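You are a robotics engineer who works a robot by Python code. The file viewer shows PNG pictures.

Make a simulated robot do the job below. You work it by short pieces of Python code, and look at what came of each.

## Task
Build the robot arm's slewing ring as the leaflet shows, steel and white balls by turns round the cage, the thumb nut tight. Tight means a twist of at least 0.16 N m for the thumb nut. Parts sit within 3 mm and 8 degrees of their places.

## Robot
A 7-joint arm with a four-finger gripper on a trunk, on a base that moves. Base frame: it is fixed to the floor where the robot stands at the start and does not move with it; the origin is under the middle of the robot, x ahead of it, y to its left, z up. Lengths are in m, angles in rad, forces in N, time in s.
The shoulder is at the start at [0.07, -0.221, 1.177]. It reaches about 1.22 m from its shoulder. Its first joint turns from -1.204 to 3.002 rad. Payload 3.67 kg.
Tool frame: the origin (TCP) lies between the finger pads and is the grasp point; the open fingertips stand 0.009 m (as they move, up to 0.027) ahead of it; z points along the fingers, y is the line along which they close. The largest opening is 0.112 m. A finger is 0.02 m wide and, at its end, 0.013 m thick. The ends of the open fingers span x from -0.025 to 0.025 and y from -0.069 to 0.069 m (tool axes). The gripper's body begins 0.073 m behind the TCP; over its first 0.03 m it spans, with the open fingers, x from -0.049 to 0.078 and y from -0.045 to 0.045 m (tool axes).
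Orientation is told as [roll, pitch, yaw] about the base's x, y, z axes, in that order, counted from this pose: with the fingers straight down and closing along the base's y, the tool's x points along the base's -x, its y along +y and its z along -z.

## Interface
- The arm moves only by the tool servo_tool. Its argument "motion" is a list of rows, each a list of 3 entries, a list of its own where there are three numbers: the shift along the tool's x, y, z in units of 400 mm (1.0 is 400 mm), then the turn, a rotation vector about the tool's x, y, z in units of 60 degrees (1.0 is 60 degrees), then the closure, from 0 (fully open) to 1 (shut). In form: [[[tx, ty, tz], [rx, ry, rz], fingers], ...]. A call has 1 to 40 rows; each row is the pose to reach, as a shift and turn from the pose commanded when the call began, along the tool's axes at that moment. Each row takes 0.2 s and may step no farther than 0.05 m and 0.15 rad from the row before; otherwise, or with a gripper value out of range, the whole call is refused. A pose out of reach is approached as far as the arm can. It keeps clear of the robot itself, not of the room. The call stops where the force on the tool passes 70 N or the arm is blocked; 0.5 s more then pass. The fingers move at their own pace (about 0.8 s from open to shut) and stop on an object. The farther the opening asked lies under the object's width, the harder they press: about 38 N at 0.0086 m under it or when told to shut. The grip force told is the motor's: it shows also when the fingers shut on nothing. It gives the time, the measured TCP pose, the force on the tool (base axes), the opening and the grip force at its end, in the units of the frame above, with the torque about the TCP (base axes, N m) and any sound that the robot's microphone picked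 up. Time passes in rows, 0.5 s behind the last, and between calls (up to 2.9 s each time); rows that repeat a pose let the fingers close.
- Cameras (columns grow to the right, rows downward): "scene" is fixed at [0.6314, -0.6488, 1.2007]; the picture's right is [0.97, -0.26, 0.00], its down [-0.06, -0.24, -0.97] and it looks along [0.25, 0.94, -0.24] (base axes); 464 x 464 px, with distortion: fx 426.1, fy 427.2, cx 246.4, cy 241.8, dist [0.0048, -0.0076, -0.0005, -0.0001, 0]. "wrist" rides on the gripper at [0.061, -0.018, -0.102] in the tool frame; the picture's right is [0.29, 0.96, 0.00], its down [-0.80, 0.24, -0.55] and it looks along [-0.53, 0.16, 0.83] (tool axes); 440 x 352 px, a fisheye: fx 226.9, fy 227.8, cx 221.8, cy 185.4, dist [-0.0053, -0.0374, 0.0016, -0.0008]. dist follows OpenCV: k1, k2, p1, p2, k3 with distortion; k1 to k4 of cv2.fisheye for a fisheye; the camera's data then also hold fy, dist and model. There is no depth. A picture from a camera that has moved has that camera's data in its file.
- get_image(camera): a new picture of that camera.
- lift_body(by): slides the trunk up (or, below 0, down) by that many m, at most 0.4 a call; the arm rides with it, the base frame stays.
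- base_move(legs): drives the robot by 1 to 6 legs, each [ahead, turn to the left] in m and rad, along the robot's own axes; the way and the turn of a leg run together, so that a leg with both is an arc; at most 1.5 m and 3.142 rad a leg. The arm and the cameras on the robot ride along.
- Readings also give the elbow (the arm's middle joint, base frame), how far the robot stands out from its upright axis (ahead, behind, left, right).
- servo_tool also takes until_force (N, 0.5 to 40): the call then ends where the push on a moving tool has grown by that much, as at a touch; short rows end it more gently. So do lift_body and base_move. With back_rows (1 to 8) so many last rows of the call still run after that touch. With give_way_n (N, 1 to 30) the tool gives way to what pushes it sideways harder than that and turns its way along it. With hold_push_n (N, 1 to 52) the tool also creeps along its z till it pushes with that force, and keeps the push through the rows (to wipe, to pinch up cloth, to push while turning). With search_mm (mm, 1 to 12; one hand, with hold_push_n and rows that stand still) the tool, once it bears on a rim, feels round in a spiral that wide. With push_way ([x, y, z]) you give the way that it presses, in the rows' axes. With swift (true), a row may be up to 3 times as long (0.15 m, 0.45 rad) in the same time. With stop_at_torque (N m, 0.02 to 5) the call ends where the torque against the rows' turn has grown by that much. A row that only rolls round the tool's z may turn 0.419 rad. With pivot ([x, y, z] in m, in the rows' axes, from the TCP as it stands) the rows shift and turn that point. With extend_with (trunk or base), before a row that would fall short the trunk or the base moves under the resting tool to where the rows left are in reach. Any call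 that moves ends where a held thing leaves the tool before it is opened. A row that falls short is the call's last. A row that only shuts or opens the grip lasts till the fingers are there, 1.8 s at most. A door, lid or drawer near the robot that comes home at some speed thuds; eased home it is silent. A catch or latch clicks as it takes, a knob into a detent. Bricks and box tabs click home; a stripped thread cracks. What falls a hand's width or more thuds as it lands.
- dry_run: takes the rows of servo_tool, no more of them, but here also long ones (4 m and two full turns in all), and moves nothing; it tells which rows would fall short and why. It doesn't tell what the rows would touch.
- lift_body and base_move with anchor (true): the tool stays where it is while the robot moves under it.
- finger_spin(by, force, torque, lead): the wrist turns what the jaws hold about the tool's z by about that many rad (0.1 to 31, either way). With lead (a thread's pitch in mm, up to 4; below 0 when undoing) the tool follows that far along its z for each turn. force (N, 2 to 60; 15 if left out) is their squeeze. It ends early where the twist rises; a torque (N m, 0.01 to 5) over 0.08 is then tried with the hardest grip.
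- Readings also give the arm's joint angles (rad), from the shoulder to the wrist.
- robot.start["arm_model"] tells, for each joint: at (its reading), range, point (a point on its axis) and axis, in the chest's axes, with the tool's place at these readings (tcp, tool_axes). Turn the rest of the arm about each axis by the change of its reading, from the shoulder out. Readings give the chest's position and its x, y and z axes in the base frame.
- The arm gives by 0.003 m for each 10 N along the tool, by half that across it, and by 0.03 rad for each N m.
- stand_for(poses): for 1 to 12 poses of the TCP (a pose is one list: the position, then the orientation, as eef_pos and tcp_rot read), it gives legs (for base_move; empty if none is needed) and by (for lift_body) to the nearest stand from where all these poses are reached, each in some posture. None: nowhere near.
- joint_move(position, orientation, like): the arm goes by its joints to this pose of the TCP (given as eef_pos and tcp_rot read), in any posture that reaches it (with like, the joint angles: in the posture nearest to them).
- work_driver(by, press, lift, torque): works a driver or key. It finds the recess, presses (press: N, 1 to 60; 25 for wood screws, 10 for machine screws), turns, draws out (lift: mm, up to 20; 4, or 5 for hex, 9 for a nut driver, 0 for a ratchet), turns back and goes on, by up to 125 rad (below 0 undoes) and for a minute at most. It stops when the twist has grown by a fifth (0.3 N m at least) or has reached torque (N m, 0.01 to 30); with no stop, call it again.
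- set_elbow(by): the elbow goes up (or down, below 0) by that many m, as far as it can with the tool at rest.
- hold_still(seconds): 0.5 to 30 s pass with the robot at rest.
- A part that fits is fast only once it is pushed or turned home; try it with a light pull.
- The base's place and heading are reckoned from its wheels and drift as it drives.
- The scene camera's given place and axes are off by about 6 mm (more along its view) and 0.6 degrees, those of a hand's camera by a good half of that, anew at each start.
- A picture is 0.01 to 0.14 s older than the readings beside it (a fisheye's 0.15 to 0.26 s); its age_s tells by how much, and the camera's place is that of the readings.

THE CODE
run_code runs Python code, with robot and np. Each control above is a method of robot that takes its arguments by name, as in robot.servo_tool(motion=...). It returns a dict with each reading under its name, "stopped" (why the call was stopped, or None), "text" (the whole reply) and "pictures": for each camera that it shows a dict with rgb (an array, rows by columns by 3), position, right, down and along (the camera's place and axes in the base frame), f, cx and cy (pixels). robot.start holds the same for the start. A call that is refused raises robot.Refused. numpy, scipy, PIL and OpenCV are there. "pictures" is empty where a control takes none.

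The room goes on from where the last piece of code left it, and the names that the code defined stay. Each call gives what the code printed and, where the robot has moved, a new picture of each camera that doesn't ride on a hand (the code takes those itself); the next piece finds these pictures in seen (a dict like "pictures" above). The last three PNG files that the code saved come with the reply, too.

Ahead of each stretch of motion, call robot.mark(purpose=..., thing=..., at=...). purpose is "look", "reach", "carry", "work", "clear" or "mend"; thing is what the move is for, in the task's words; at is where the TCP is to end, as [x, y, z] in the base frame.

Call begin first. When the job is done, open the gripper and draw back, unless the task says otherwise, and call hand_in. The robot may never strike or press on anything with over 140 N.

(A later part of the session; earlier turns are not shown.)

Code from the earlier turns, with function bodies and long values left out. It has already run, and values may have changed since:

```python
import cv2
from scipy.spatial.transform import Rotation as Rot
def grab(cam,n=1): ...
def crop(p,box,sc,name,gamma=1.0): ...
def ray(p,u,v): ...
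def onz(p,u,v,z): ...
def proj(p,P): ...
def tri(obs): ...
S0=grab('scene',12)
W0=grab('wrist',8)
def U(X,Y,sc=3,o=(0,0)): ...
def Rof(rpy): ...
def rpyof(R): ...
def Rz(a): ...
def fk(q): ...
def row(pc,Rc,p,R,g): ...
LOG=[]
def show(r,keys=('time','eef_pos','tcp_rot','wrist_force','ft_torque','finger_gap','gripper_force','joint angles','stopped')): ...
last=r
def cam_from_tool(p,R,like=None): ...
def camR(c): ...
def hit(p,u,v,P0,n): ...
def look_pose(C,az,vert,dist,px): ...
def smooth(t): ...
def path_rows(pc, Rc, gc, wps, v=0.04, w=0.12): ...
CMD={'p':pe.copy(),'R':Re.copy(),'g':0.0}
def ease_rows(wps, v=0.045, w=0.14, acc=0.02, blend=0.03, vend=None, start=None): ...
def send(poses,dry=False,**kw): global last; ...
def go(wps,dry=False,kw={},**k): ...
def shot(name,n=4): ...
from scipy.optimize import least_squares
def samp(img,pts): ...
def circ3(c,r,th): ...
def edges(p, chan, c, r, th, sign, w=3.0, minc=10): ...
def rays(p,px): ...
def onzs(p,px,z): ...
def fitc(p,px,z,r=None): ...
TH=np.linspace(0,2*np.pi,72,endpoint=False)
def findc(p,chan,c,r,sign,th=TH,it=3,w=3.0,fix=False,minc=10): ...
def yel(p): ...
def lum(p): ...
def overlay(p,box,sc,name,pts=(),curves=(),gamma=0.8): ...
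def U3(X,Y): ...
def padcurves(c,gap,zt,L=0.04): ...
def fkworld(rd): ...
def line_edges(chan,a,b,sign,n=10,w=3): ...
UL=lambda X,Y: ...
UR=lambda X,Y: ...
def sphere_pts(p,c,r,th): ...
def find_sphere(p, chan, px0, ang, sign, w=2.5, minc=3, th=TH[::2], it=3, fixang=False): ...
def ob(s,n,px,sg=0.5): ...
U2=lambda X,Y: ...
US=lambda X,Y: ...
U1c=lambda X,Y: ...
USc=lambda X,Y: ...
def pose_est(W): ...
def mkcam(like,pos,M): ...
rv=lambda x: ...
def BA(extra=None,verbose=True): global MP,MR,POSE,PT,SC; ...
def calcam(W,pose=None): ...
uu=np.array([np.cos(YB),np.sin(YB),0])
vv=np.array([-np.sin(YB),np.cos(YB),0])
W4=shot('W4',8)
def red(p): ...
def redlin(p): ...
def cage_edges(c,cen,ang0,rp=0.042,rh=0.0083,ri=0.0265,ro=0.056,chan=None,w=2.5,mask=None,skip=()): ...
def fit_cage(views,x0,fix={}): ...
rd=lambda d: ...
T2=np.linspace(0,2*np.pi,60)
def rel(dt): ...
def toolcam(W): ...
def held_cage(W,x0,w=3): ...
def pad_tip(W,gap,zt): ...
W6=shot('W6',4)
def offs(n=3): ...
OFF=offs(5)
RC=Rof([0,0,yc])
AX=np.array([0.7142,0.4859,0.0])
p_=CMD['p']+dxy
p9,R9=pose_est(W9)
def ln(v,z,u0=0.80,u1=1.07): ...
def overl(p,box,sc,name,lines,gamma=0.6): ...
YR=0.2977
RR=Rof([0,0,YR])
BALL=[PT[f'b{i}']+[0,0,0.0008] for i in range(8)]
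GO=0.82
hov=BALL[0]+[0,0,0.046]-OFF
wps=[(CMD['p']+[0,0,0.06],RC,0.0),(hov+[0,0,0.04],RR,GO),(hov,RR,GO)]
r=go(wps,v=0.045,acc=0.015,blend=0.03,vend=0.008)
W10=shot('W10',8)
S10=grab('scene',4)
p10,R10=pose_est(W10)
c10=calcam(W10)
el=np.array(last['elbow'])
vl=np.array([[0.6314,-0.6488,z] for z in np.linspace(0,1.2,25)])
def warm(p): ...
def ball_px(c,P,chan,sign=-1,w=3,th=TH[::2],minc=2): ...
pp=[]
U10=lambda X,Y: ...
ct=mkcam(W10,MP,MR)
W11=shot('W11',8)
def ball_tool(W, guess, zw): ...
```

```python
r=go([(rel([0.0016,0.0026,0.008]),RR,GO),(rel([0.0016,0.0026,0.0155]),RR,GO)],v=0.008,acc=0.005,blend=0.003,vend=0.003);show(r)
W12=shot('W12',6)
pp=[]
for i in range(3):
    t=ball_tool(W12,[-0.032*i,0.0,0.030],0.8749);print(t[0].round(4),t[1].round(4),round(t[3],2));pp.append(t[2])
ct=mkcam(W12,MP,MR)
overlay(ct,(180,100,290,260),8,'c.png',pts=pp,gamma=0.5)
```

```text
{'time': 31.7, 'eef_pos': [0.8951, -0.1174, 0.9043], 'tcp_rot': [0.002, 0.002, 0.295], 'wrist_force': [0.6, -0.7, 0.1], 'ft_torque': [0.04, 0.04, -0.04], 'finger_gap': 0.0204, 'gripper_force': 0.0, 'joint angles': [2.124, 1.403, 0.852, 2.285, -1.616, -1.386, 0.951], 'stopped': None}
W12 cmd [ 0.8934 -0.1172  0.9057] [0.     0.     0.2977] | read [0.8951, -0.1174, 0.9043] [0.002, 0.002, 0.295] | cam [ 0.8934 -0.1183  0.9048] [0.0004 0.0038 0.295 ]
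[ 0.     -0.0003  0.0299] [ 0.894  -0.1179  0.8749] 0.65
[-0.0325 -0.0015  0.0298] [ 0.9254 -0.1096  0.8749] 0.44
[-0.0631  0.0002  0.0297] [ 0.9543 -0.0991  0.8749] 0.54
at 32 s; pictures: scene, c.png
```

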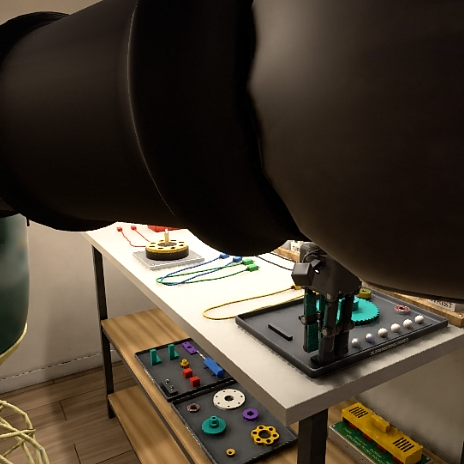

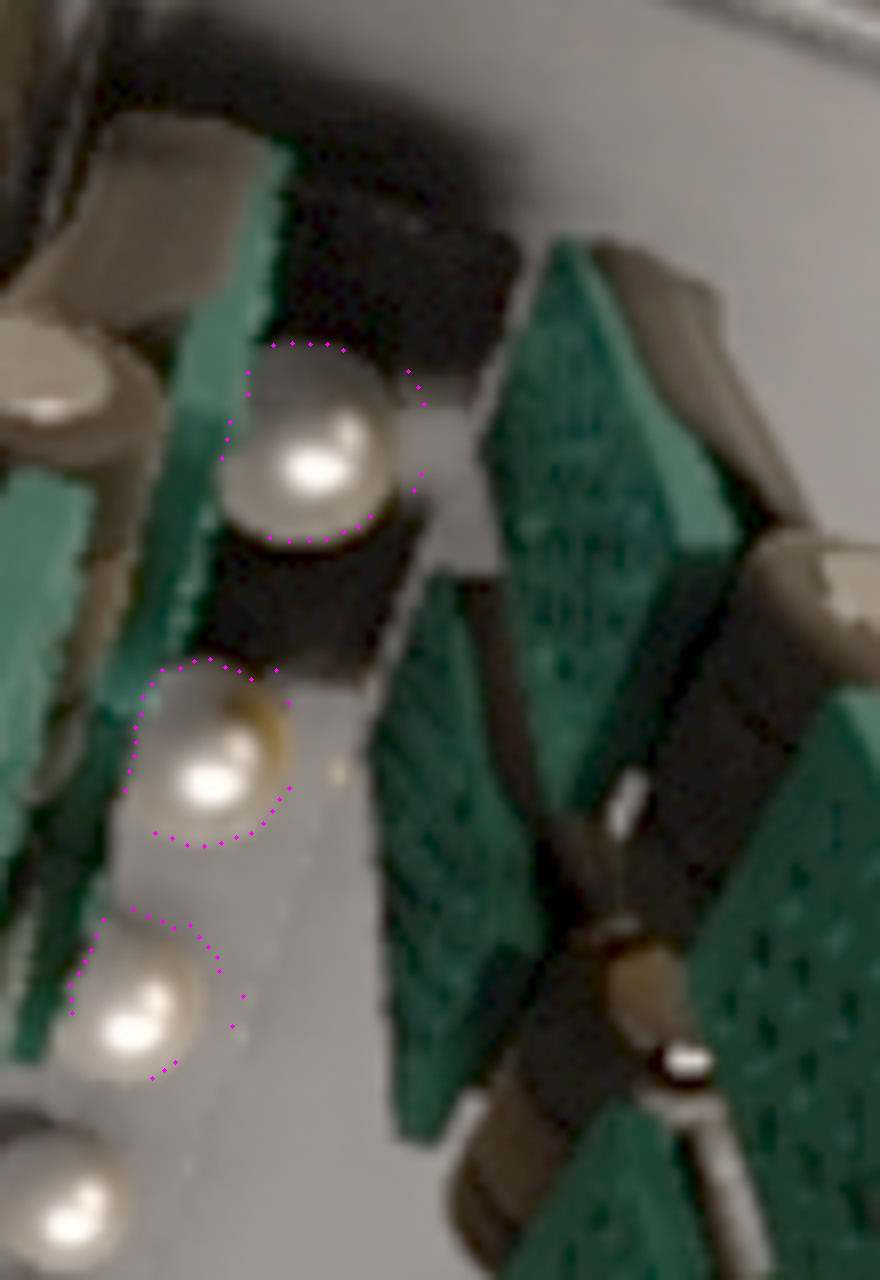

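```python
from scipy.ndimage import gaussian_filter
def occluded(Pt,gap,ztip=0.0255,m=0.0004):
    # Pt: points in the tool frame; True where the sight line passes a finger
    d=Pt-MP;t=np.linspace(0.15,0.995,90);Q=MP+d[:,None,:]*t[None,:,None]
    x,y,z=np.abs(Q[...,0]),np.abs(Q[...,1]),Q[...,2]
    yi=gap/2+(ztip-z)*0.025-m
    dist=(x<0.0255+m)&(x>0.0045-m)&(y>yi)&(y<gap/2+0.0145+m)&(z<ztip+m)&(z>ztip-0.05)
    kn=(x<0.029)&(np.hypot(y-(gap/2+0.0135),z-(ztip-0.055))<0.0105)
    s=np.clip((ztip-0.055-z)/0.048,0,1.4);yc=(gap/2+0.0135)*(1-s)+0.03*s
    prox=(x<0.027)&(np.abs(y-yc)<0.013)&(z<ztip-0.055)
    body=(z<-0.070)&(x<0.033)
    return (dist|kn|prox|body).any(1)
def fit_ball(W,guess,gap,zw=None,zt=None,span=0.004,r=0.008,pose=None):
    p,R=pose or pose_est(W);c=mkcam(W,MP,MR);f=np.sqrt(W['f32']/255)*255
    gx=np.stack([gaussian_filter(f[...,k],0.7,order=(0,1)) for k in range(3)],-1);gy=np.stack([gaussian_filter(f[...,k],0.7,order=(1,0)) for k in range(3)],-1)
    def P3(x,y):
        z=zt if zt is not None else (zw-p[2]-R[2,0]*x-R[2,1]*y)/R[2,2]
        return np.array([x,y,z])
    def score(x,y,ok=None):
        C=P3(x,y);S_=sphere_pts(c,C,r,TH);a=proj(c,S_);n=a-proj(c,C);n/=np.linalg.norm(n,axis=1)[:,None]
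        g=np.sqrt(sum((samp(gx[...,k],a)*n[:,0]+samp(gy[...,k],a)*n[:,1])**2 for k in range(3)))
        return np.sqrt(g[ok]).mean(),a[ok]
    x,y=guess[:2]
    for sp_,st in((span,0.0005),(0.0006,0.0001)):
        ok=~occluded(sphere_pts(c,P3(x,y),r,TH),gap,m=0.001)
        g=np.arange(-sp_,sp_+1e-9,st);sc=np.array([[score(x+i,y+j,ok)[0] for j in g] for i in g]);i,j=np.unravel_index(sc.argmax(),sc.shape);x+=g[i];y+=g[j]
    return P3(x,y),score(x,y,ok)[1]
pp=[]
for i in range(3):
    t,px=fit_ball(W12,[-0.032*i,-0.001],0.0204,zw=0.8749,span=0.003);print(t.round(4));pp.append(px)
    print('   W10',fit_ball(W10,[0.002-0.032*i,0.002],0.0204,zw=0.8749,span=0.003)[0].round(4))
overlay(ct,(180,100,290,260),8,'c.png',pts=pp,gamma=0.5)
```

```text
[-0.001  -0.0022  0.0299]
   W10 [0.0018 0.0022 0.0456]
[-0.0328 -0.0024  0.0298]
   W10 [-0.0299 -0.0005  0.0456]
[-0.0676 -0.0046  0.0297]
   W10 [-0.0617 -0.0006  0.0455]
at 32 s; pictures: c.png
```

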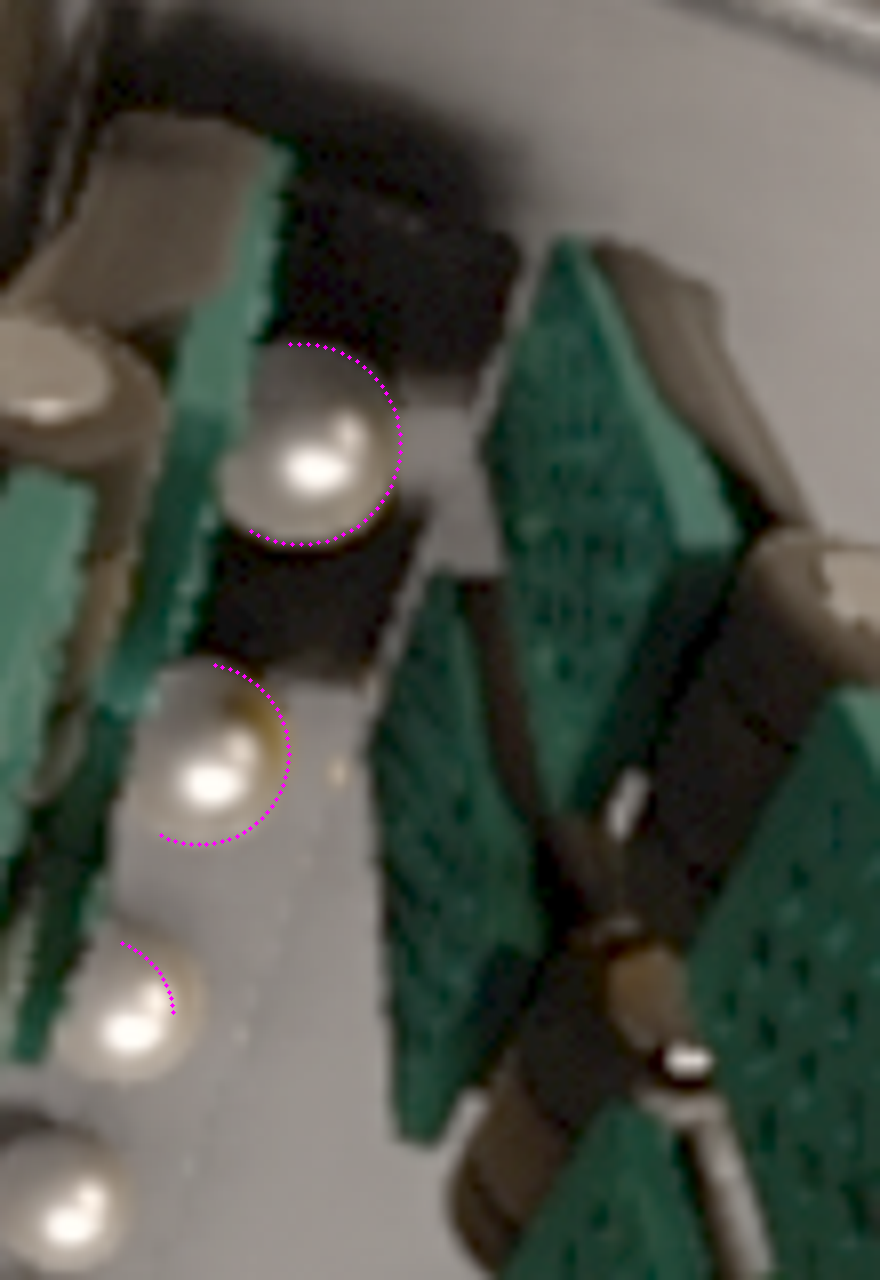

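```python
GH=0.93
def descend(tg,R,g,f=5,v=0.005,first=None):
    wps=([(first,R,g)] if first is not None else [])+[(tg,R,g)]
    before=dict(CMD);poses=ease_rows(wps,v=v,acc=0.004,blend=0.002,vend=0.002)
    r=send(poses,until_force=f)
    if r['stopped']:
        z=(r['eef_pos'][2]+fkworld(r)[0][2])/2+0.0005
        CMD.update(p=np.array([tg[0],tg[1],z]),R=R.copy(),g=g)
    return r
r=descend(rel([-0.0006,-0.0014,0.0088]),RR,GO,first=rel([-0.0006,-0.0014,0.002]));show(r)
W13=shot('W13',4);print(fit_ball(W13,[0,-0.0005],0.0204,zw=0.8749,span=0.002)[0].round(4))
if not r['stopped']:
    r=send([(CMD['p'],RR,GH)]);show(r)
W14=shot('W14',6);t,px=fit_ball(W14,[0,0],r['finger_gap'],zw=0.8749,span=0.002);print(t.round(4))
overlay(mkcam(W14,MP,MR),(180,100,290,260),8,'c.png',pts=[px],gamma=0.5)
crop(grab('scene',4),(290,290,380,390),12,'b.png',0.5)
```

```text
{'time': 32.5, 'eef_pos': [0.8953, -0.1171, 0.8957], 'tcp_rot': [-0.002, 0.001, 0.297], 'wrist_force': [-0.9, 0.7, 3.7], 'ft_torque': [-0.01, 0.05, 0.02], 'finger_gap': 0.0204, 'gripper_force': 0.2, 'joint angles': [2.114, 1.398, 0.843, 2.279, -1.628, -1.368, 0.949], 'stopped': None}
W13 cmd [ 0.8944 -0.1184  0.8969] [0.     0.     0.2977] | read [0.8953, -0.1171, 0.8957] [-0.002, 0.001, 0.297] | cam [ 0.8958 -0.1183  0.8974] [ 0.0015 -0.001   0.2951]
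[ 0.0008 -0.0012  0.022 ]
{'time': 33.6, 'eef_pos': [0.8956, -0.1175, 0.8952], 'tcp_rot': [0.003, 0.0, 0.294], 'wrist_force': [-0.9, -0.6, 0.7], 'ft_torque': [-0.03, -0.02, 0.0], 'finger_gap': 0.0114, 'gripper_force': 17.0, 'joint angles': [2.114, 1.4, 0.841, 2.278, -1.628, -1.367, 0.949], 'stopped': None}
W14 cmd [ 0.8944 -0.1184  0.8969] [0.     0.     0.2977] | read [0.8956, -0.1175, 0.8952] [0.003, 0.0, 0.294] | cam [ 0.896  -0.1181  0.8958] [ 0.0025 -0.0004  0.2932]
[-0.0024  0.0009  0.0209]
at 34 s; pictures: scene, c.png, b.png
```

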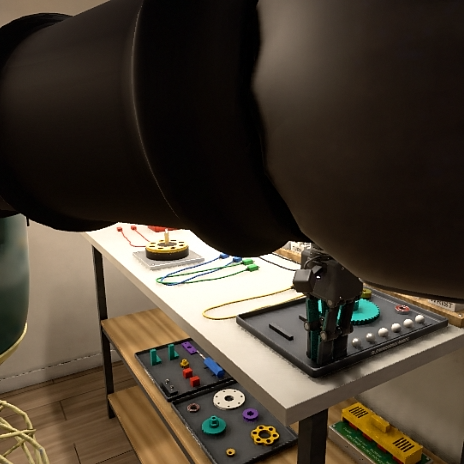

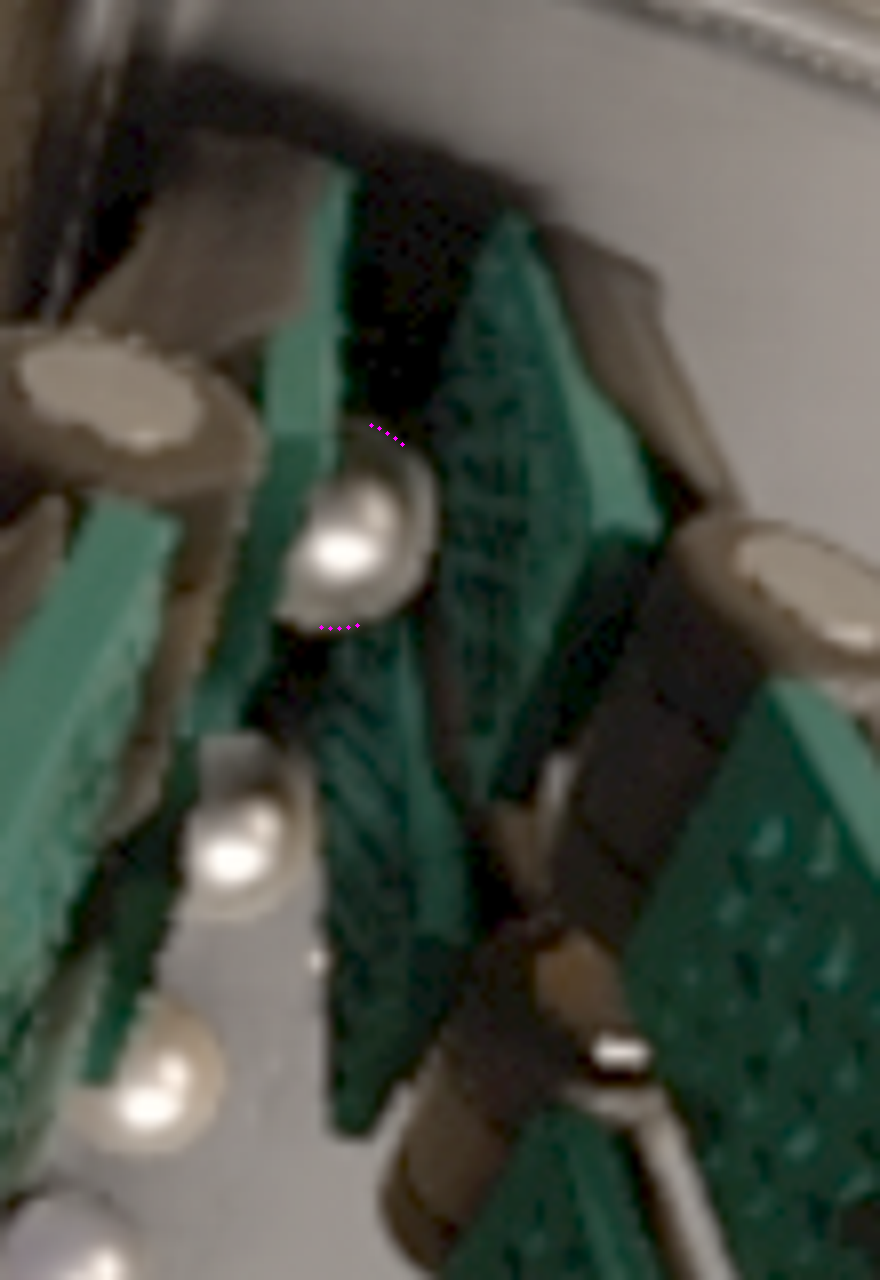

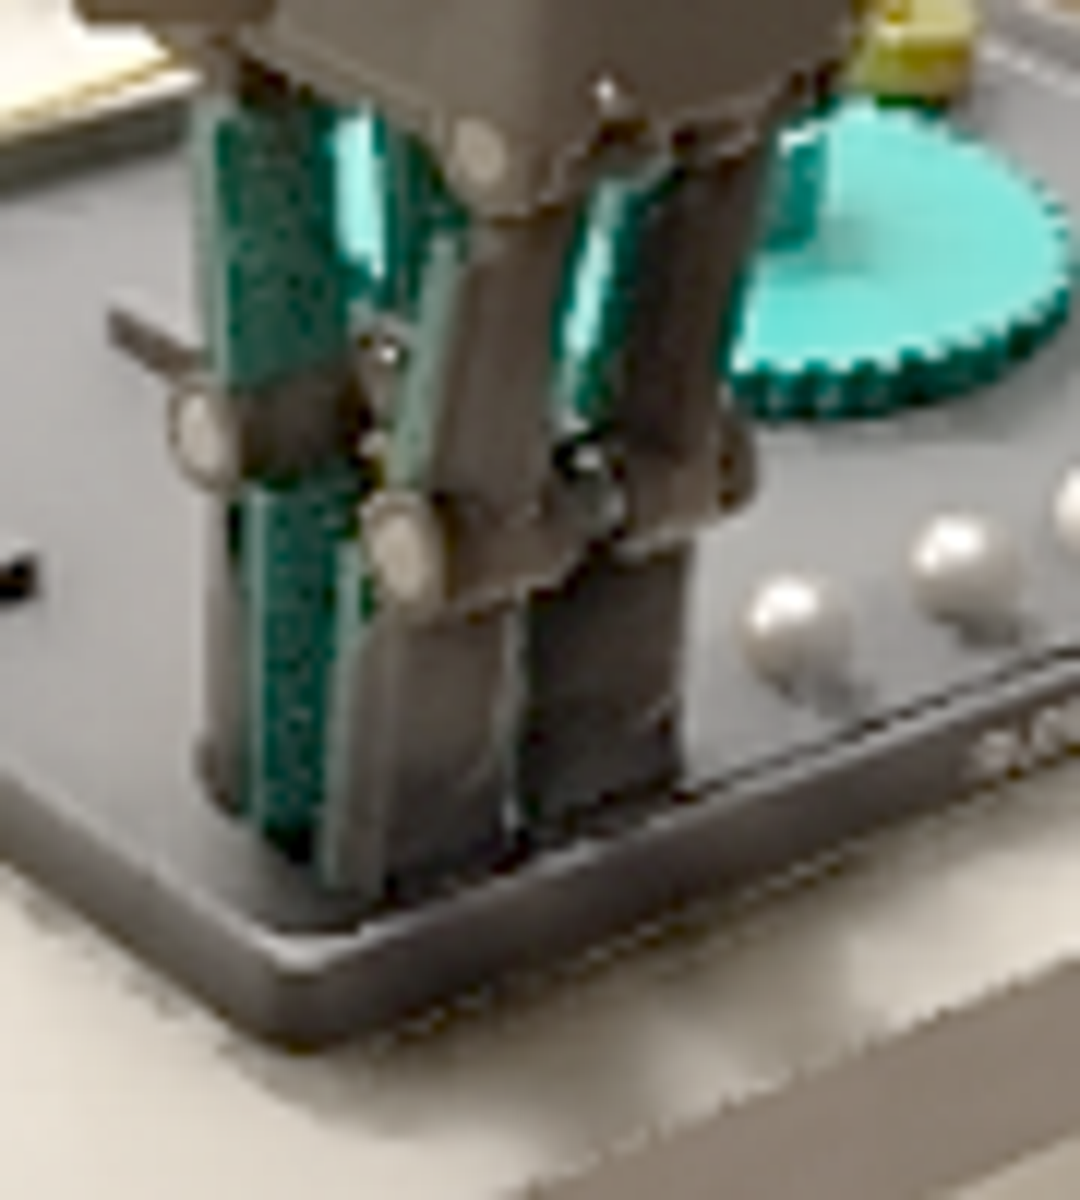

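```python
def fit_held(W,gap,guess=(0,0,0.019),chan=None,w=2.5):
    c=mkcam(W,MP,MR);C=np.array(guess,float);f=np.sqrt(lum(W)/255)*255 if chan is None else chan
    S_=sphere_pts(c,C,0.008,TH);d=S_-MP;t=(0.027-MP[0])/d[:,0];ok=(MP[1]+d[:,1]*t)>-gap/2-0.0003
    D=np.linalg.norm(C-MP)
    cpx,a,px,e=find_sphere(c,f,proj(c,C)[0],0.008/D,0,w=w,minc=2,th=TH[ok],fixang=True)
    cp2,a2,_,_=find_sphere(c,f,cpx,0.008/D,0,w=1.5,minc=2,th=TH[ok])
    o,d=ray(c,*cpx);o,d2=ray(c,*cp2)
    print('on y=0:',(o+d*(-o[1]/d[1])).round(4),'on x=0:',(o+d*(-o[0]/d[0])).round(4),'by size:',(o+d2*0.008/np.sin(a2)).round(4),'e',round(e,2),len(px))
    return o+d*(-o[0]/d[0]),px
t,px=fit_held(W14,0.0114,(0,0,0.017))
t13,px13=fit_ball(W13,[0,-0.0005],0.0204,zw=0.8749,span=0.002)
for W,g in((W13,0.0204),(W14,0.0114)): print([fit_ball(W,[-0.032*i,-0.001],g,zw=0.8749,span=0.0015)[0].round(4) for i in (1,)])
overlay(mkcam(W14,MP,MR),(190,105,270,215),11,'a.png',pts=[px],gamma=0.4)
overlay(mkcam(W13,MP,MR),(190,105,270,215),11,'b.png',pts=[px13],gamma=0.4)
```

```text
on y=0: [-0.0006  0.      0.0177] on x=0: [ 0.     -0.0002  0.0165] by size: [ 0.0009 -0.0006  0.0148] e 0.21 25
[array([-0.031 , -0.0014,  0.0221])]
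[array([-0.0315, -0.0031,  0.0209])]
at 34 s; pictures: a.png, b.png
```

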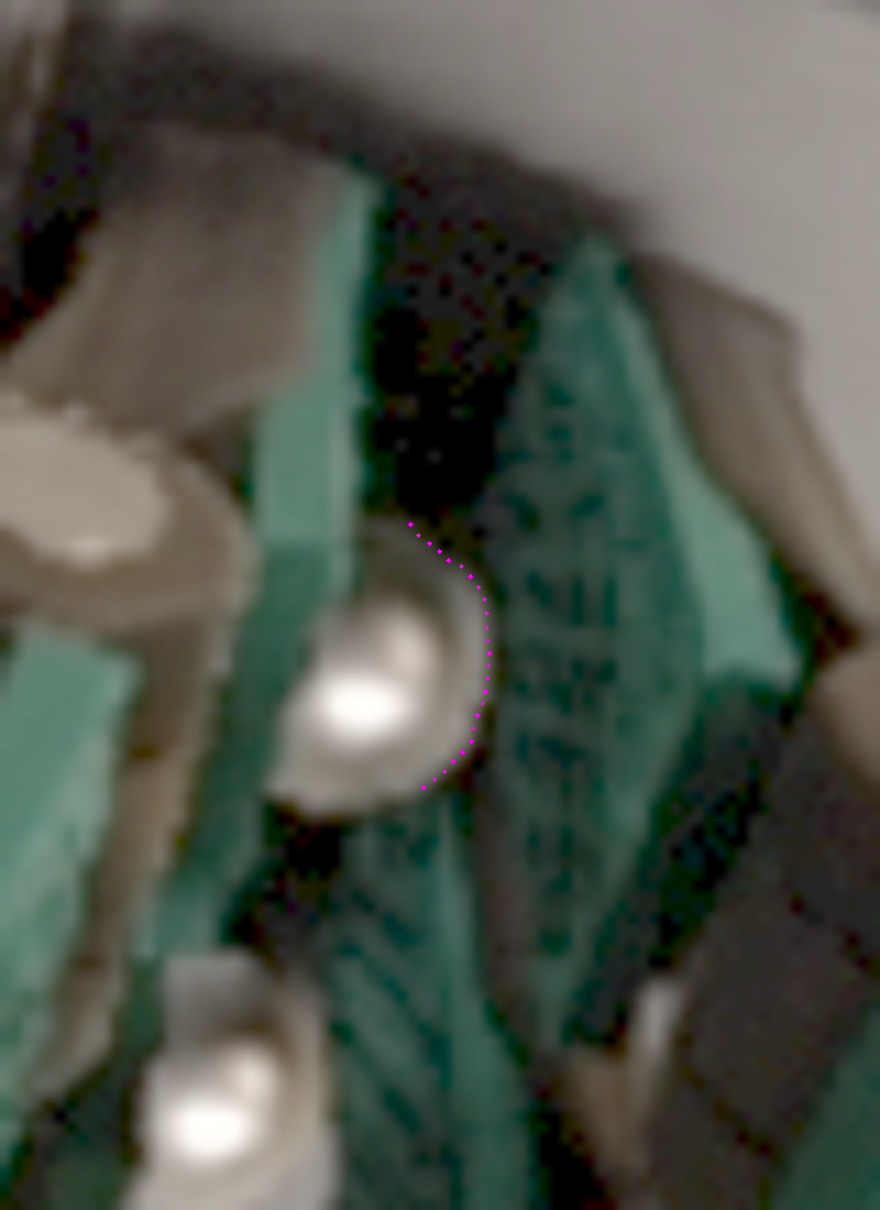

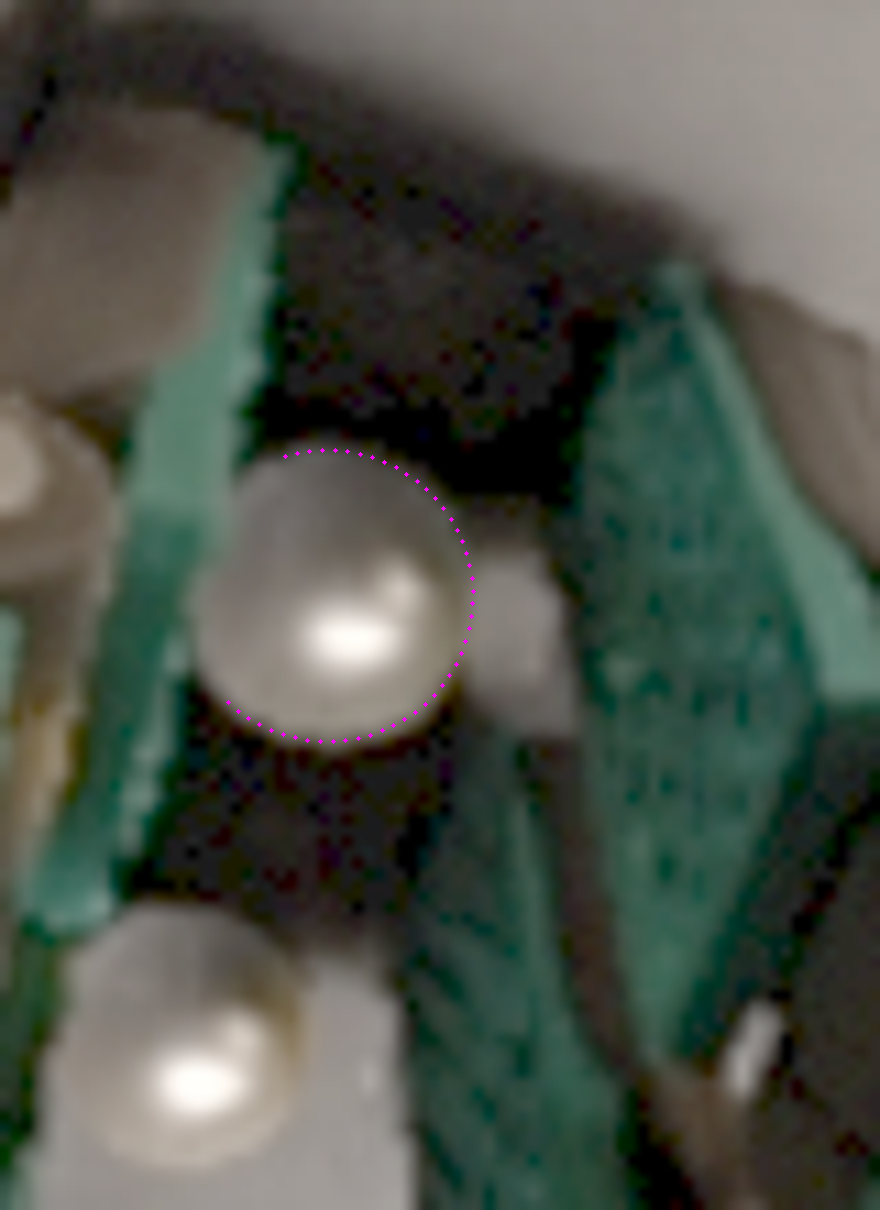

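```python
ct=mkcam(W14,MP,MR)
for q in [(380,180),(595,235),(295,145),(680,262)]:
    o,d=ray(ct,*U(*q,11,(190,105)));print((o+d*(0.0247-o[0])/d[0]).round(4))
CG=np.array([0.7136,0.4854,0.9017]);CA=0.280
def pocket(k): a=CA+k*np.pi/4;return CG+0.042*np.array([np.cos(a),np.sin(a),0])
OFFA=np.array([0.0005,0.0003,-0.0007])
RP=Rof([0,0,0.29])
hov=pocket(4)+[0,0,0.0255+0.012]-OFFA
wps=[(CMD['p']+[0,0,0.065],RR,GH),(hov+[0,0,0.035],RP,GH),(hov,RP,GH)]
robot.mark(purpose='carry',thing='steel ball 1',at=list(map(float,pocket(4)+[0,0,0.027])))
ps=ease_rows(wps,v=0.045,acc=0.015,blend=0.03,vend=0.005)
for p_,_,_ in ps[-9:]: print((p_-AX).round(3))
```

```text
[ 0.0247 -0.0055  0.0214]
[0.0247 0.0062 0.0228]
[ 0.0247 -0.01    0.0233]
[0.0247 0.0109 0.0226]
[ 0.032 -0.21   0.971]
[ 0.017 -0.168  0.971]
[ 0.001 -0.127  0.972]
[-0.014 -0.085  0.973]
[-0.028 -0.048  0.974]
[-0.039 -0.02   0.973]
[-0.041 -0.012  0.959]
[-0.041 -0.012  0.945]
[-0.041 -0.012  0.94 ]
at 34 s; pictures: none, as the robot has not moved
```

```python
hov=pocket(4)+[0,0,0.023+0.010]-OFFA
wps=[(CMD['p']+[0,0,0.06],RR,GH),(hov+[0,0,0.03]-0.008*uu-0.03*vv,RP,GH),(hov+[0,0,0.012],RP,GH),(hov,RP,GH)]
ps=ease_rows(wps,v=0.045,acc=0.015,blend=0.03,vend=0.004)
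def bolt_clear(ps):
    m=1
    for i in range(len(ps)-1):
        for t in np.linspace(0,1,6):
            p=ps[i][0]*(1-t)+ps[i+1][0]*t;R=ps[i][1];g=0.112*(1-ps[i][2])
            q=R.T@(np.array([AX[0],AX[1],0.944])-p)
            dx=max(abs(q[0])-0.026,0);dy=max(abs(q[1])-(g/2+0.015),0);dz=max(q[2]-0.025,0)
            m=min(m,np.hypot(max(np.hypot(dx,dy)-0.006,0),dz))
    return m
print('bolt clearance',bolt_clear(ps))
r=send(ps);show(r)
W15=shot('W15',8)
t,px=fit_held(W15,0.0114,(0,0,0.017))
overlay(mkcam(W15,MP,MR),(120,30,360,260),5.5,'a.png',pts=[px],gamma=0.7)
# ball heights from two directions
for i in (0,1):
    obs=[]
    for W,g in((W4,0.1118),(W6,0.106),(W10,0.0204)):
        c=calcam(W);D=np.linalg.norm(BALL[i]-c['position'])
        cpx,a,_,e=find_sphere(c,lum(c),proj(c,BALL[i])[0],0.008/D,-1,w=3,minc=1.5);obs.append((c,*cpx));print(round(a*D,4),round(e,2),end='; ')
    print(tri(obs))
```

```text
bolt clearance 0.011280730060647637
{'time': 38.1, 'eef_pos': [0.6721, 0.4742, 0.9337], 'tcp_rot': [0.003, 0.0, 0.294], 'wrist_force': [-0.1, 0.4, -0.7], 'ft_torque': [-0.03, 0.01, -0.01], 'finger_gap': 0.0114, 'gripper_force': 16.8, 'joint angles': [1.902, 0.051, 1.222, 1.873, -1.332, -1.168, 1.812], 'stopped': None}
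W15 cmd [0.6727 0.4735 0.9354] [0.   0.   0.29] | read [0.6721, 0.4742, 0.9337] [0.003, 0.0, 0.294] | cam [0.6726 0.4733 0.9345] [2.400e-03 2.000e-04 2.933e-01]
on y=0: [-0.001   0.      0.0187] on x=0: [ 0.     -0.0003  0.0168] by size: [ 0.0023 -0.0014  0.0122] e 0.2 25
0.0077 0.21; 0.0079 0.1; 0.0081 0.12; (array([ 0.89517973, -0.11855404,  0.87582434]), [0.0005544067316572324, 0.00045498554102614905, 0.0001040232739056799])
0.008 0.09; 0.008 0.1; 0.0066 0.34; (array([ 0.92682571, -0.11044643,  0.87304181]), [0.0007908180601567702, 0.00015776687235340142, 0.0006685898318769343])
at 38 s; pictures: scene, a.png
```

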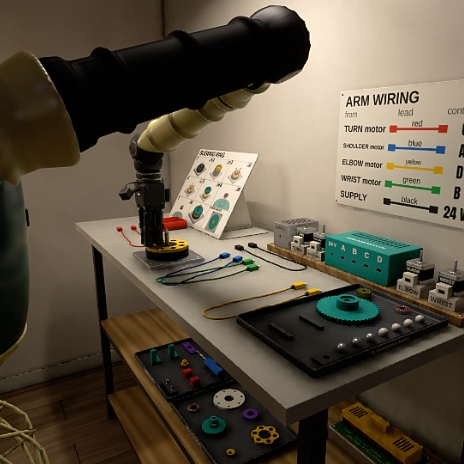

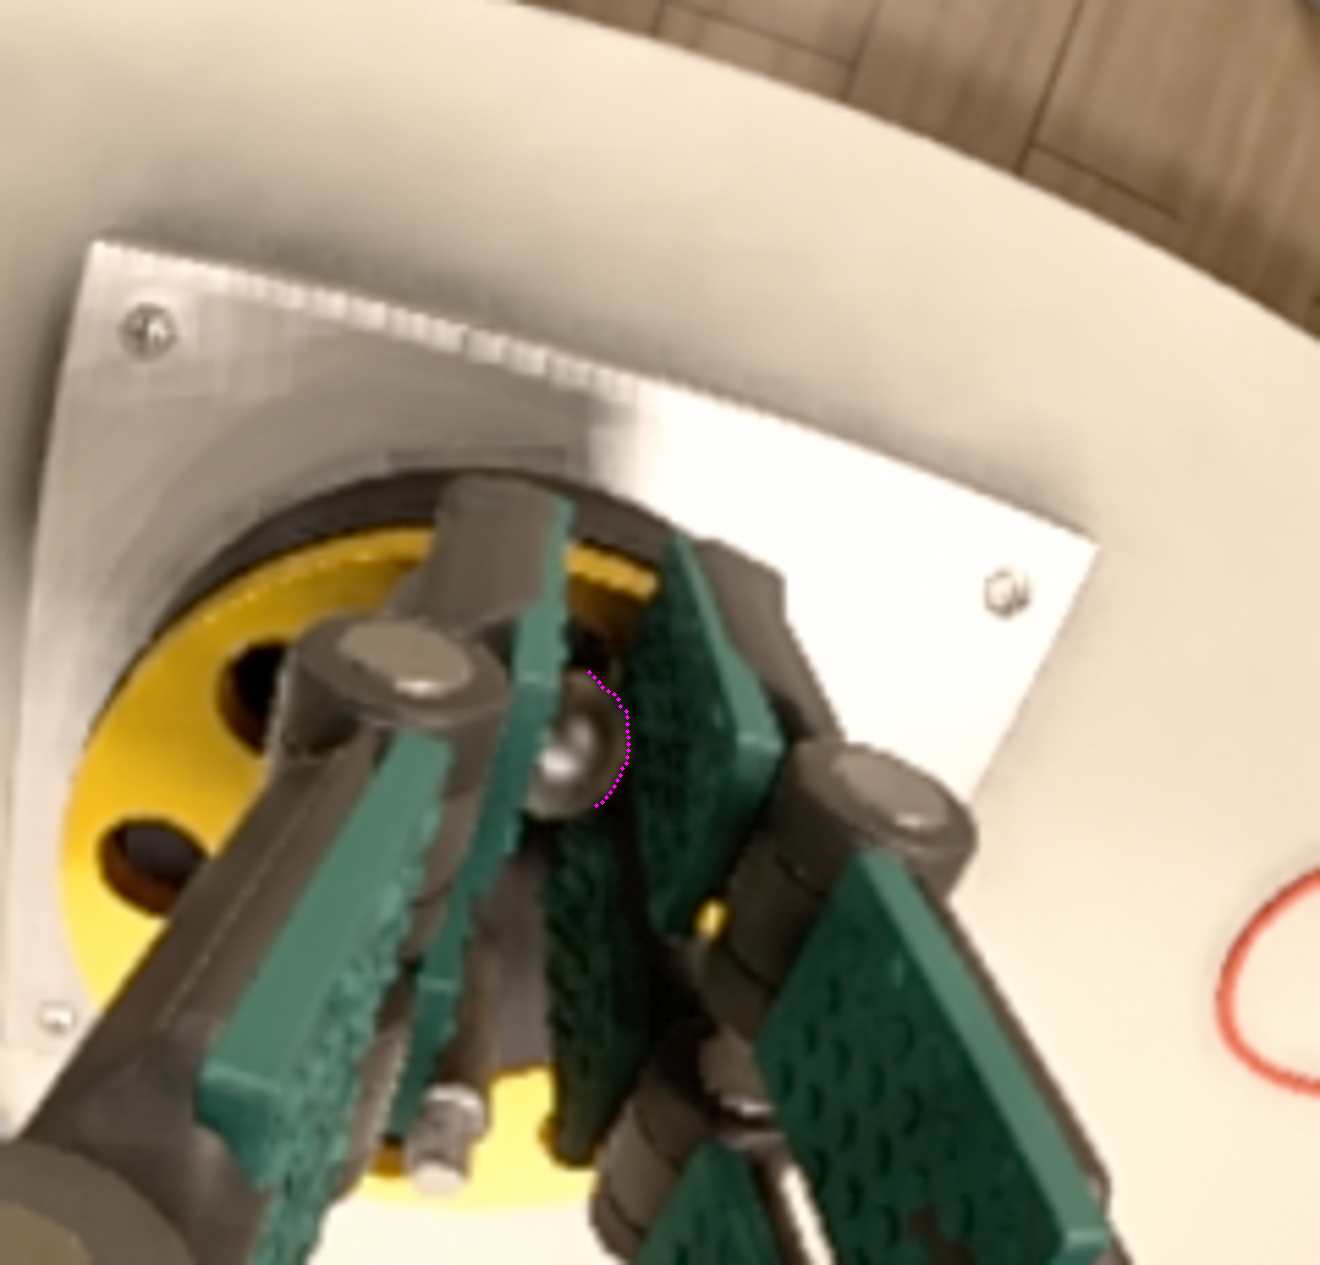

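```python
def loc_cage(W,gap,ang=None,filled=(),draw='a.png',fitz=True,cen=None):
    p,R=pose_est(W);c=calcam(W);ang=CA if ang is None else ang;cen=CG.copy() if cen is None else cen.copy()
    f=W['f32'];ch=np.sqrt(np.clip(f[...,0]-f[...,2],0,None)/255)*255;chl=np.sqrt(f[...,0]/255)*255
    o=c['position'];x=np.array([*cen,ang])
    for w in (4,2.5,1.8):
        cen=x[:3];ang=x[3];E=[]
        def add(kind,c0,r,th,sign,chan):
            P=circ3(c0,r,th);ok=~occluded((P-p)@R,gap,ztip=0.024,m=0.0025)
            uv=proj(c,P);ok&=(uv[:,1]>4)
            if ok.sum(): 
                px=edges(c,chan,c0,r,th[ok],sign,w,minc=8)
                if len(px): E.append((kind,px))
        th=np.linspace(0,2*np.pi,144,endpoint=False);s=((circ3(cen,0.056,th)[:,:2]-o[:2])*np.stack([np.cos(th),np.sin(th)],1)).sum(1)
        add('o',cen,0.056,th[s>0.002],-1,ch);add('ob',cen-[0,0,0.008],0.056,th[s<-0.002],-1,chl)
        for k in range(8):
            if k in filled: continue
            hc=cen+0.042*np.array([np.cos(ang+k*np.pi/4),np.sin(ang+k*np.pi/4),0]);add(k,hc,0.0083,TH[::2],1,chl)
        def res(x):
            r=[]
            for k,px in E:
                Q=onzs(c,px,x[2]-(0.008 if k=='ob' else 0))[:,:2]-x[:2]
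                r.append((np.linalg.norm(Q,axis=1)-0.056 if k in('o','ob') else np.linalg.norm(Q-0.042*np.array([np.cos(x[3]+k*np.pi/4),np.sin(x[3]+k*np.pi/4)]),axis=1)-0.0083)/0.0005)
            r.append([(x[2]-CG[2])/0.0005,(x[3]-CA)/0.02]);return np.concatenate(r)
        so=least_squares(res,x,loss='cauchy',f_scale=0.6,x_scale=0.001);x=so.x
    print('cage',x.round(4),'n',[(k,len(e)) for k,e in E],'err',np.median(np.abs(so.fun)).round(2))
    if draw:
        cs=[proj(c,circ3(x[:3]+0.042*np.array([np.cos(x[3]+k*np.pi/4),np.sin(x[3]+k*np.pi/4),0]),0.0083,T2)) for k in range(8)]
        m=proj(c,x[:3])[0];x0=int(np.clip(m[0]-120,0,200));y0=int(np.clip(m[1]-110,0,100))
        overlay(c,(x0,y0,x0+240,y0+220),5,draw,pts=[e for k,e in E],curves=cs,gamma=0.65)
    return x,p,R
def pocket_tool(x,k,p,R): return R.T@(x[:3]+0.042*np.array([np.cos(x[3]+k*np.pi/4),np.sin(x[3]+k*np.pi/4),0])-p)
x,p,R=loc_cage(W15,0.0114);print('pocket in tool',pocket_tool(x,4,p,R).round(4))
c15=calcam(W15);U15=lambda X,Y:U(X,Y,5.5,(120,30))
sc_=[onz(c15,*U15(*q),0.872) for q in [(148,331),(1007,593),(56,1018)]];print(np.round(sc_,4),(sc_[1]+sc_[2])/2,np.linalg.norm(sc_[0]-sc_[1]),np.linalg.norm(sc_[0]-sc_[2]))
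print('tip',onz(c15,*U15(437,1175),0.943))
```

```text
cage [0.7135 0.485  0.9017 0.28  ] n [('ob', 17)] err 0.11
pocket in tool [-0.     -0.001   0.0326]
[[0.6705 0.4079 0.872 ]
 [0.6361 0.5289 0.872 ]
 [0.7912 0.4421 0.872 ]] [0.71365532 0.4855019  0.872     ] 0.12577696287406007 0.1254985509500957
tip [0.71319871 0.4850359  0.943     ]
at 38 s; pictures: a.png
```

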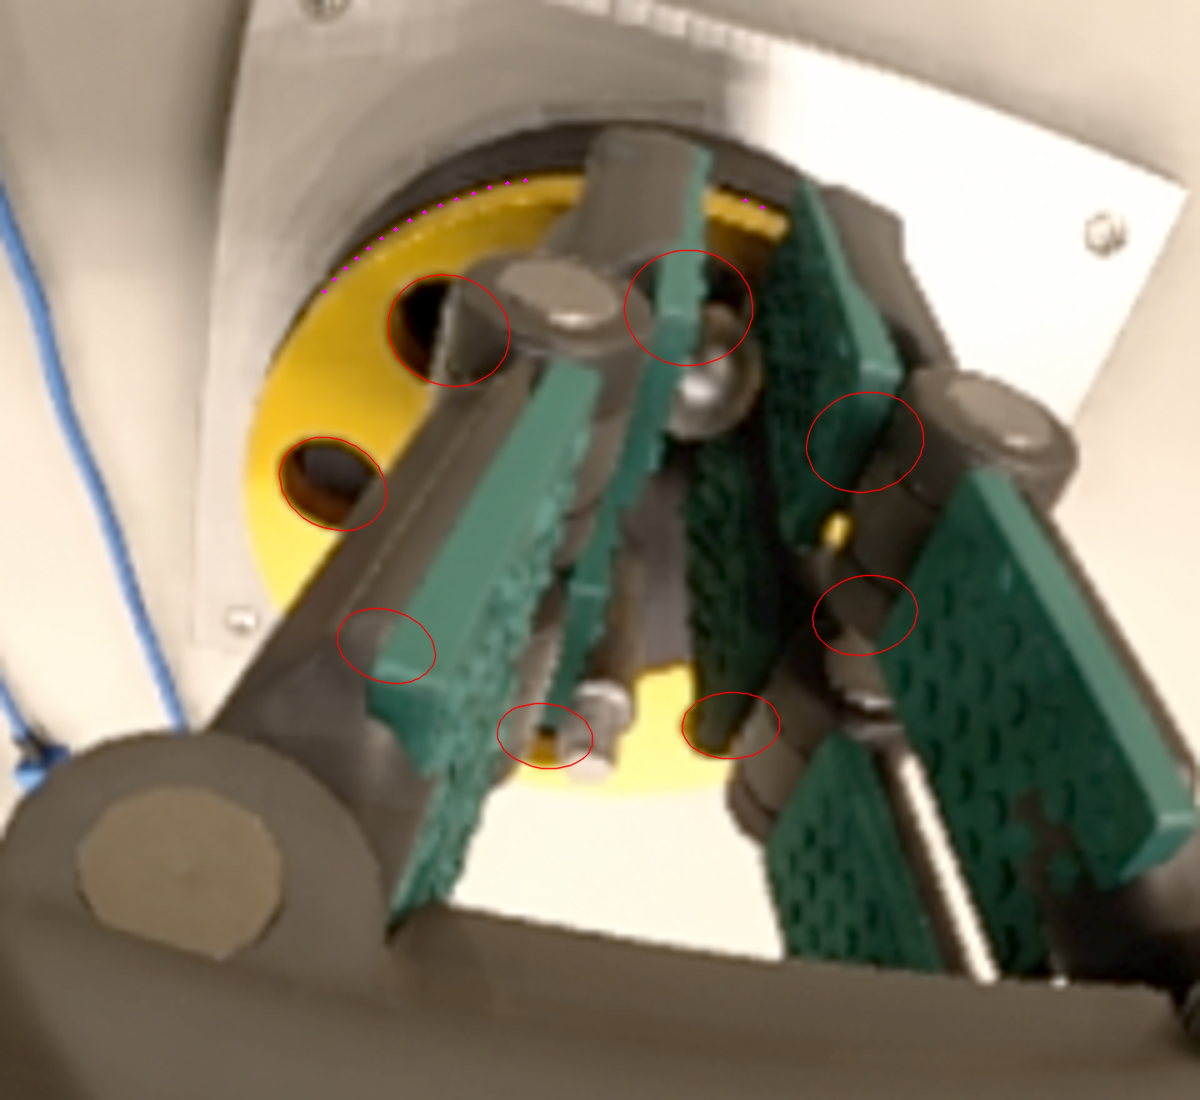

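```python
mk=np.zeros((352,440),np.uint8)
poly=[(440,475),(425,570),(385,612),(295,636),(266,770),(200,878),(96,1028),(15,1140),(-200,1300),(-660,1400),(-660,1800),(1760,1800),(1760,1400),(1200,1350),(1115,1180),(955,910),(985,820),(935,755),(845,735),(795,640),(790,575),(722,535),(672,530),(650,600),(625,650),(620,690),(572,665),(578,495),(520,474)]
cv2.fillPoly(mk,[np.round([U15(*q) for q in poly]).astype(np.int32)],1)
MASKH=cv2.dilate(mk,np.ones((5,5),np.uint8))>0
_occ=occluded
def occ_held(Pt,gap,**k):
    uv=np.round(proj(mkcam(W15,MP,MR),Pt)).astype(int);return MASKH[np.clip(uv[:,1],0,351),np.clip(uv[:,0],0,439)]
def loc_held(W,**k):
    global occluded
    occluded=occ_held
    try: return loc_cage(W,0.0114,**k)
    finally: occluded=_occ
x,p,R=loc_held(W15,draw=None);pt=pocket_tool(x,4,p,R);print(pt.round(4))
r=descend(rel([0.0004,-0.0007,0.0076]),RP,GH,f=4);show(r)
W16=shot('W16',4);x,p,R=loc_held(W16,draw=None);pt=pocket_tool(x,4,p,R);print(pt.round(4))
if np.hypot(pt[0]+0.0005,pt[1])<0.002:
    robot.mark(purpose='clear',thing='steel ball 1',at=list(map(float,CMD['p']+[0,0,0.04])))
    r=send([(CMD['p'],RP,GO)]);print(r['text'])
W17=shot('W17',6)
crop(W17,(120,30,360,260),5,'a.png',0.6)
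```

```text
cage [0.7136 0.485  0.9018 0.277 ] n [('o', 19), ('ob', 21), (4, 2), (5, 13), (6, 23)] err 0.29
[-0.0002 -0.001   0.0325]
STOPPED: stopped in row 3: the force on the tool changed by as much as was asked; the commanded pose now lies on the row's line, as far along as the tool got
{'time': 39.3, 'eef_pos': [0.6734, 0.4741, 0.9291], 'tcp_rot': [0.003, 0.0, 0.294], 'wrist_force': [-0.5, 0.2, 1.0], 'ft_torque': [0.0, -0.02, 0.01], 'finger_gap': 0.0114, 'gripper_force': 17.3, 'joint angles': [1.89, 0.051, 1.218, 1.873, -1.344, -1.168, 1.815], 'stopped': "stopped in row 3: the force on the tool changed by as much as was asked; the commanded pose now lies on the row's line, as far along as the tool got"}
W16 cmd [0.6726 0.4727 0.9289] [0.   0.   0.29] | read [0.6734, 0.4741, 0.9291] [0.003, 0.0, 0.294] | cam [0.673  0.473  0.9291] [ 0.0013 -0.0007  0.2941]
cage [0.7127 0.4842 0.9016 0.2785] n [('o', 19), ('ob', 22), (4, 2), (5, 14), (6, 22)] err 0.18
[ 0.0009 -0.0007  0.0271]
time: 39.9
eef_pos: [0.6737, 0.4748, 0.9289]
tcp_rot: [0.003, -0.001, 0.294]
wrist_force: [-0.3, 1.3, 2.2]
mean force: [0.09, 0.35, 1.51]
ft_torque: [-0.04, -0.06, 0.02]
finger_gap: 0.0196
gripper_force: 0.0
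joint angles: [1.892, 0.051, 1.218, 1.873, -1.344, -1.168, 1.815]
elbow: [0.8724, 0.0768, 1.3342]
joints allow a turn about the tool's z of: [1.222, -4.712]
trunk travel left (down, up): [-0.627, 0.213]
robot x, y, heading: [0.2664, 0.0545, 0.389]
stands out: [0.647, 0.28, 0.3, 0.302]
chest position: [0.2637, 0.0534, 1.1783]
chest axes: [[0.9239, 0.3826, -0.0001], [-0.3826, 0.9239, 0.0001], [0.0002, -0.0001, 1.0]]
W17 cmd [0.6726 0.4727 0.9289] [0.   0.   0.29] | read [0.6737, 0.4748, 0.9289] [0.003, -0.001, 0.294] | cam [0.6731 0.473  0.9296] [ 0.0008 -0.0015  0.2941]
at 40 s; pictures: scene, a.png
```

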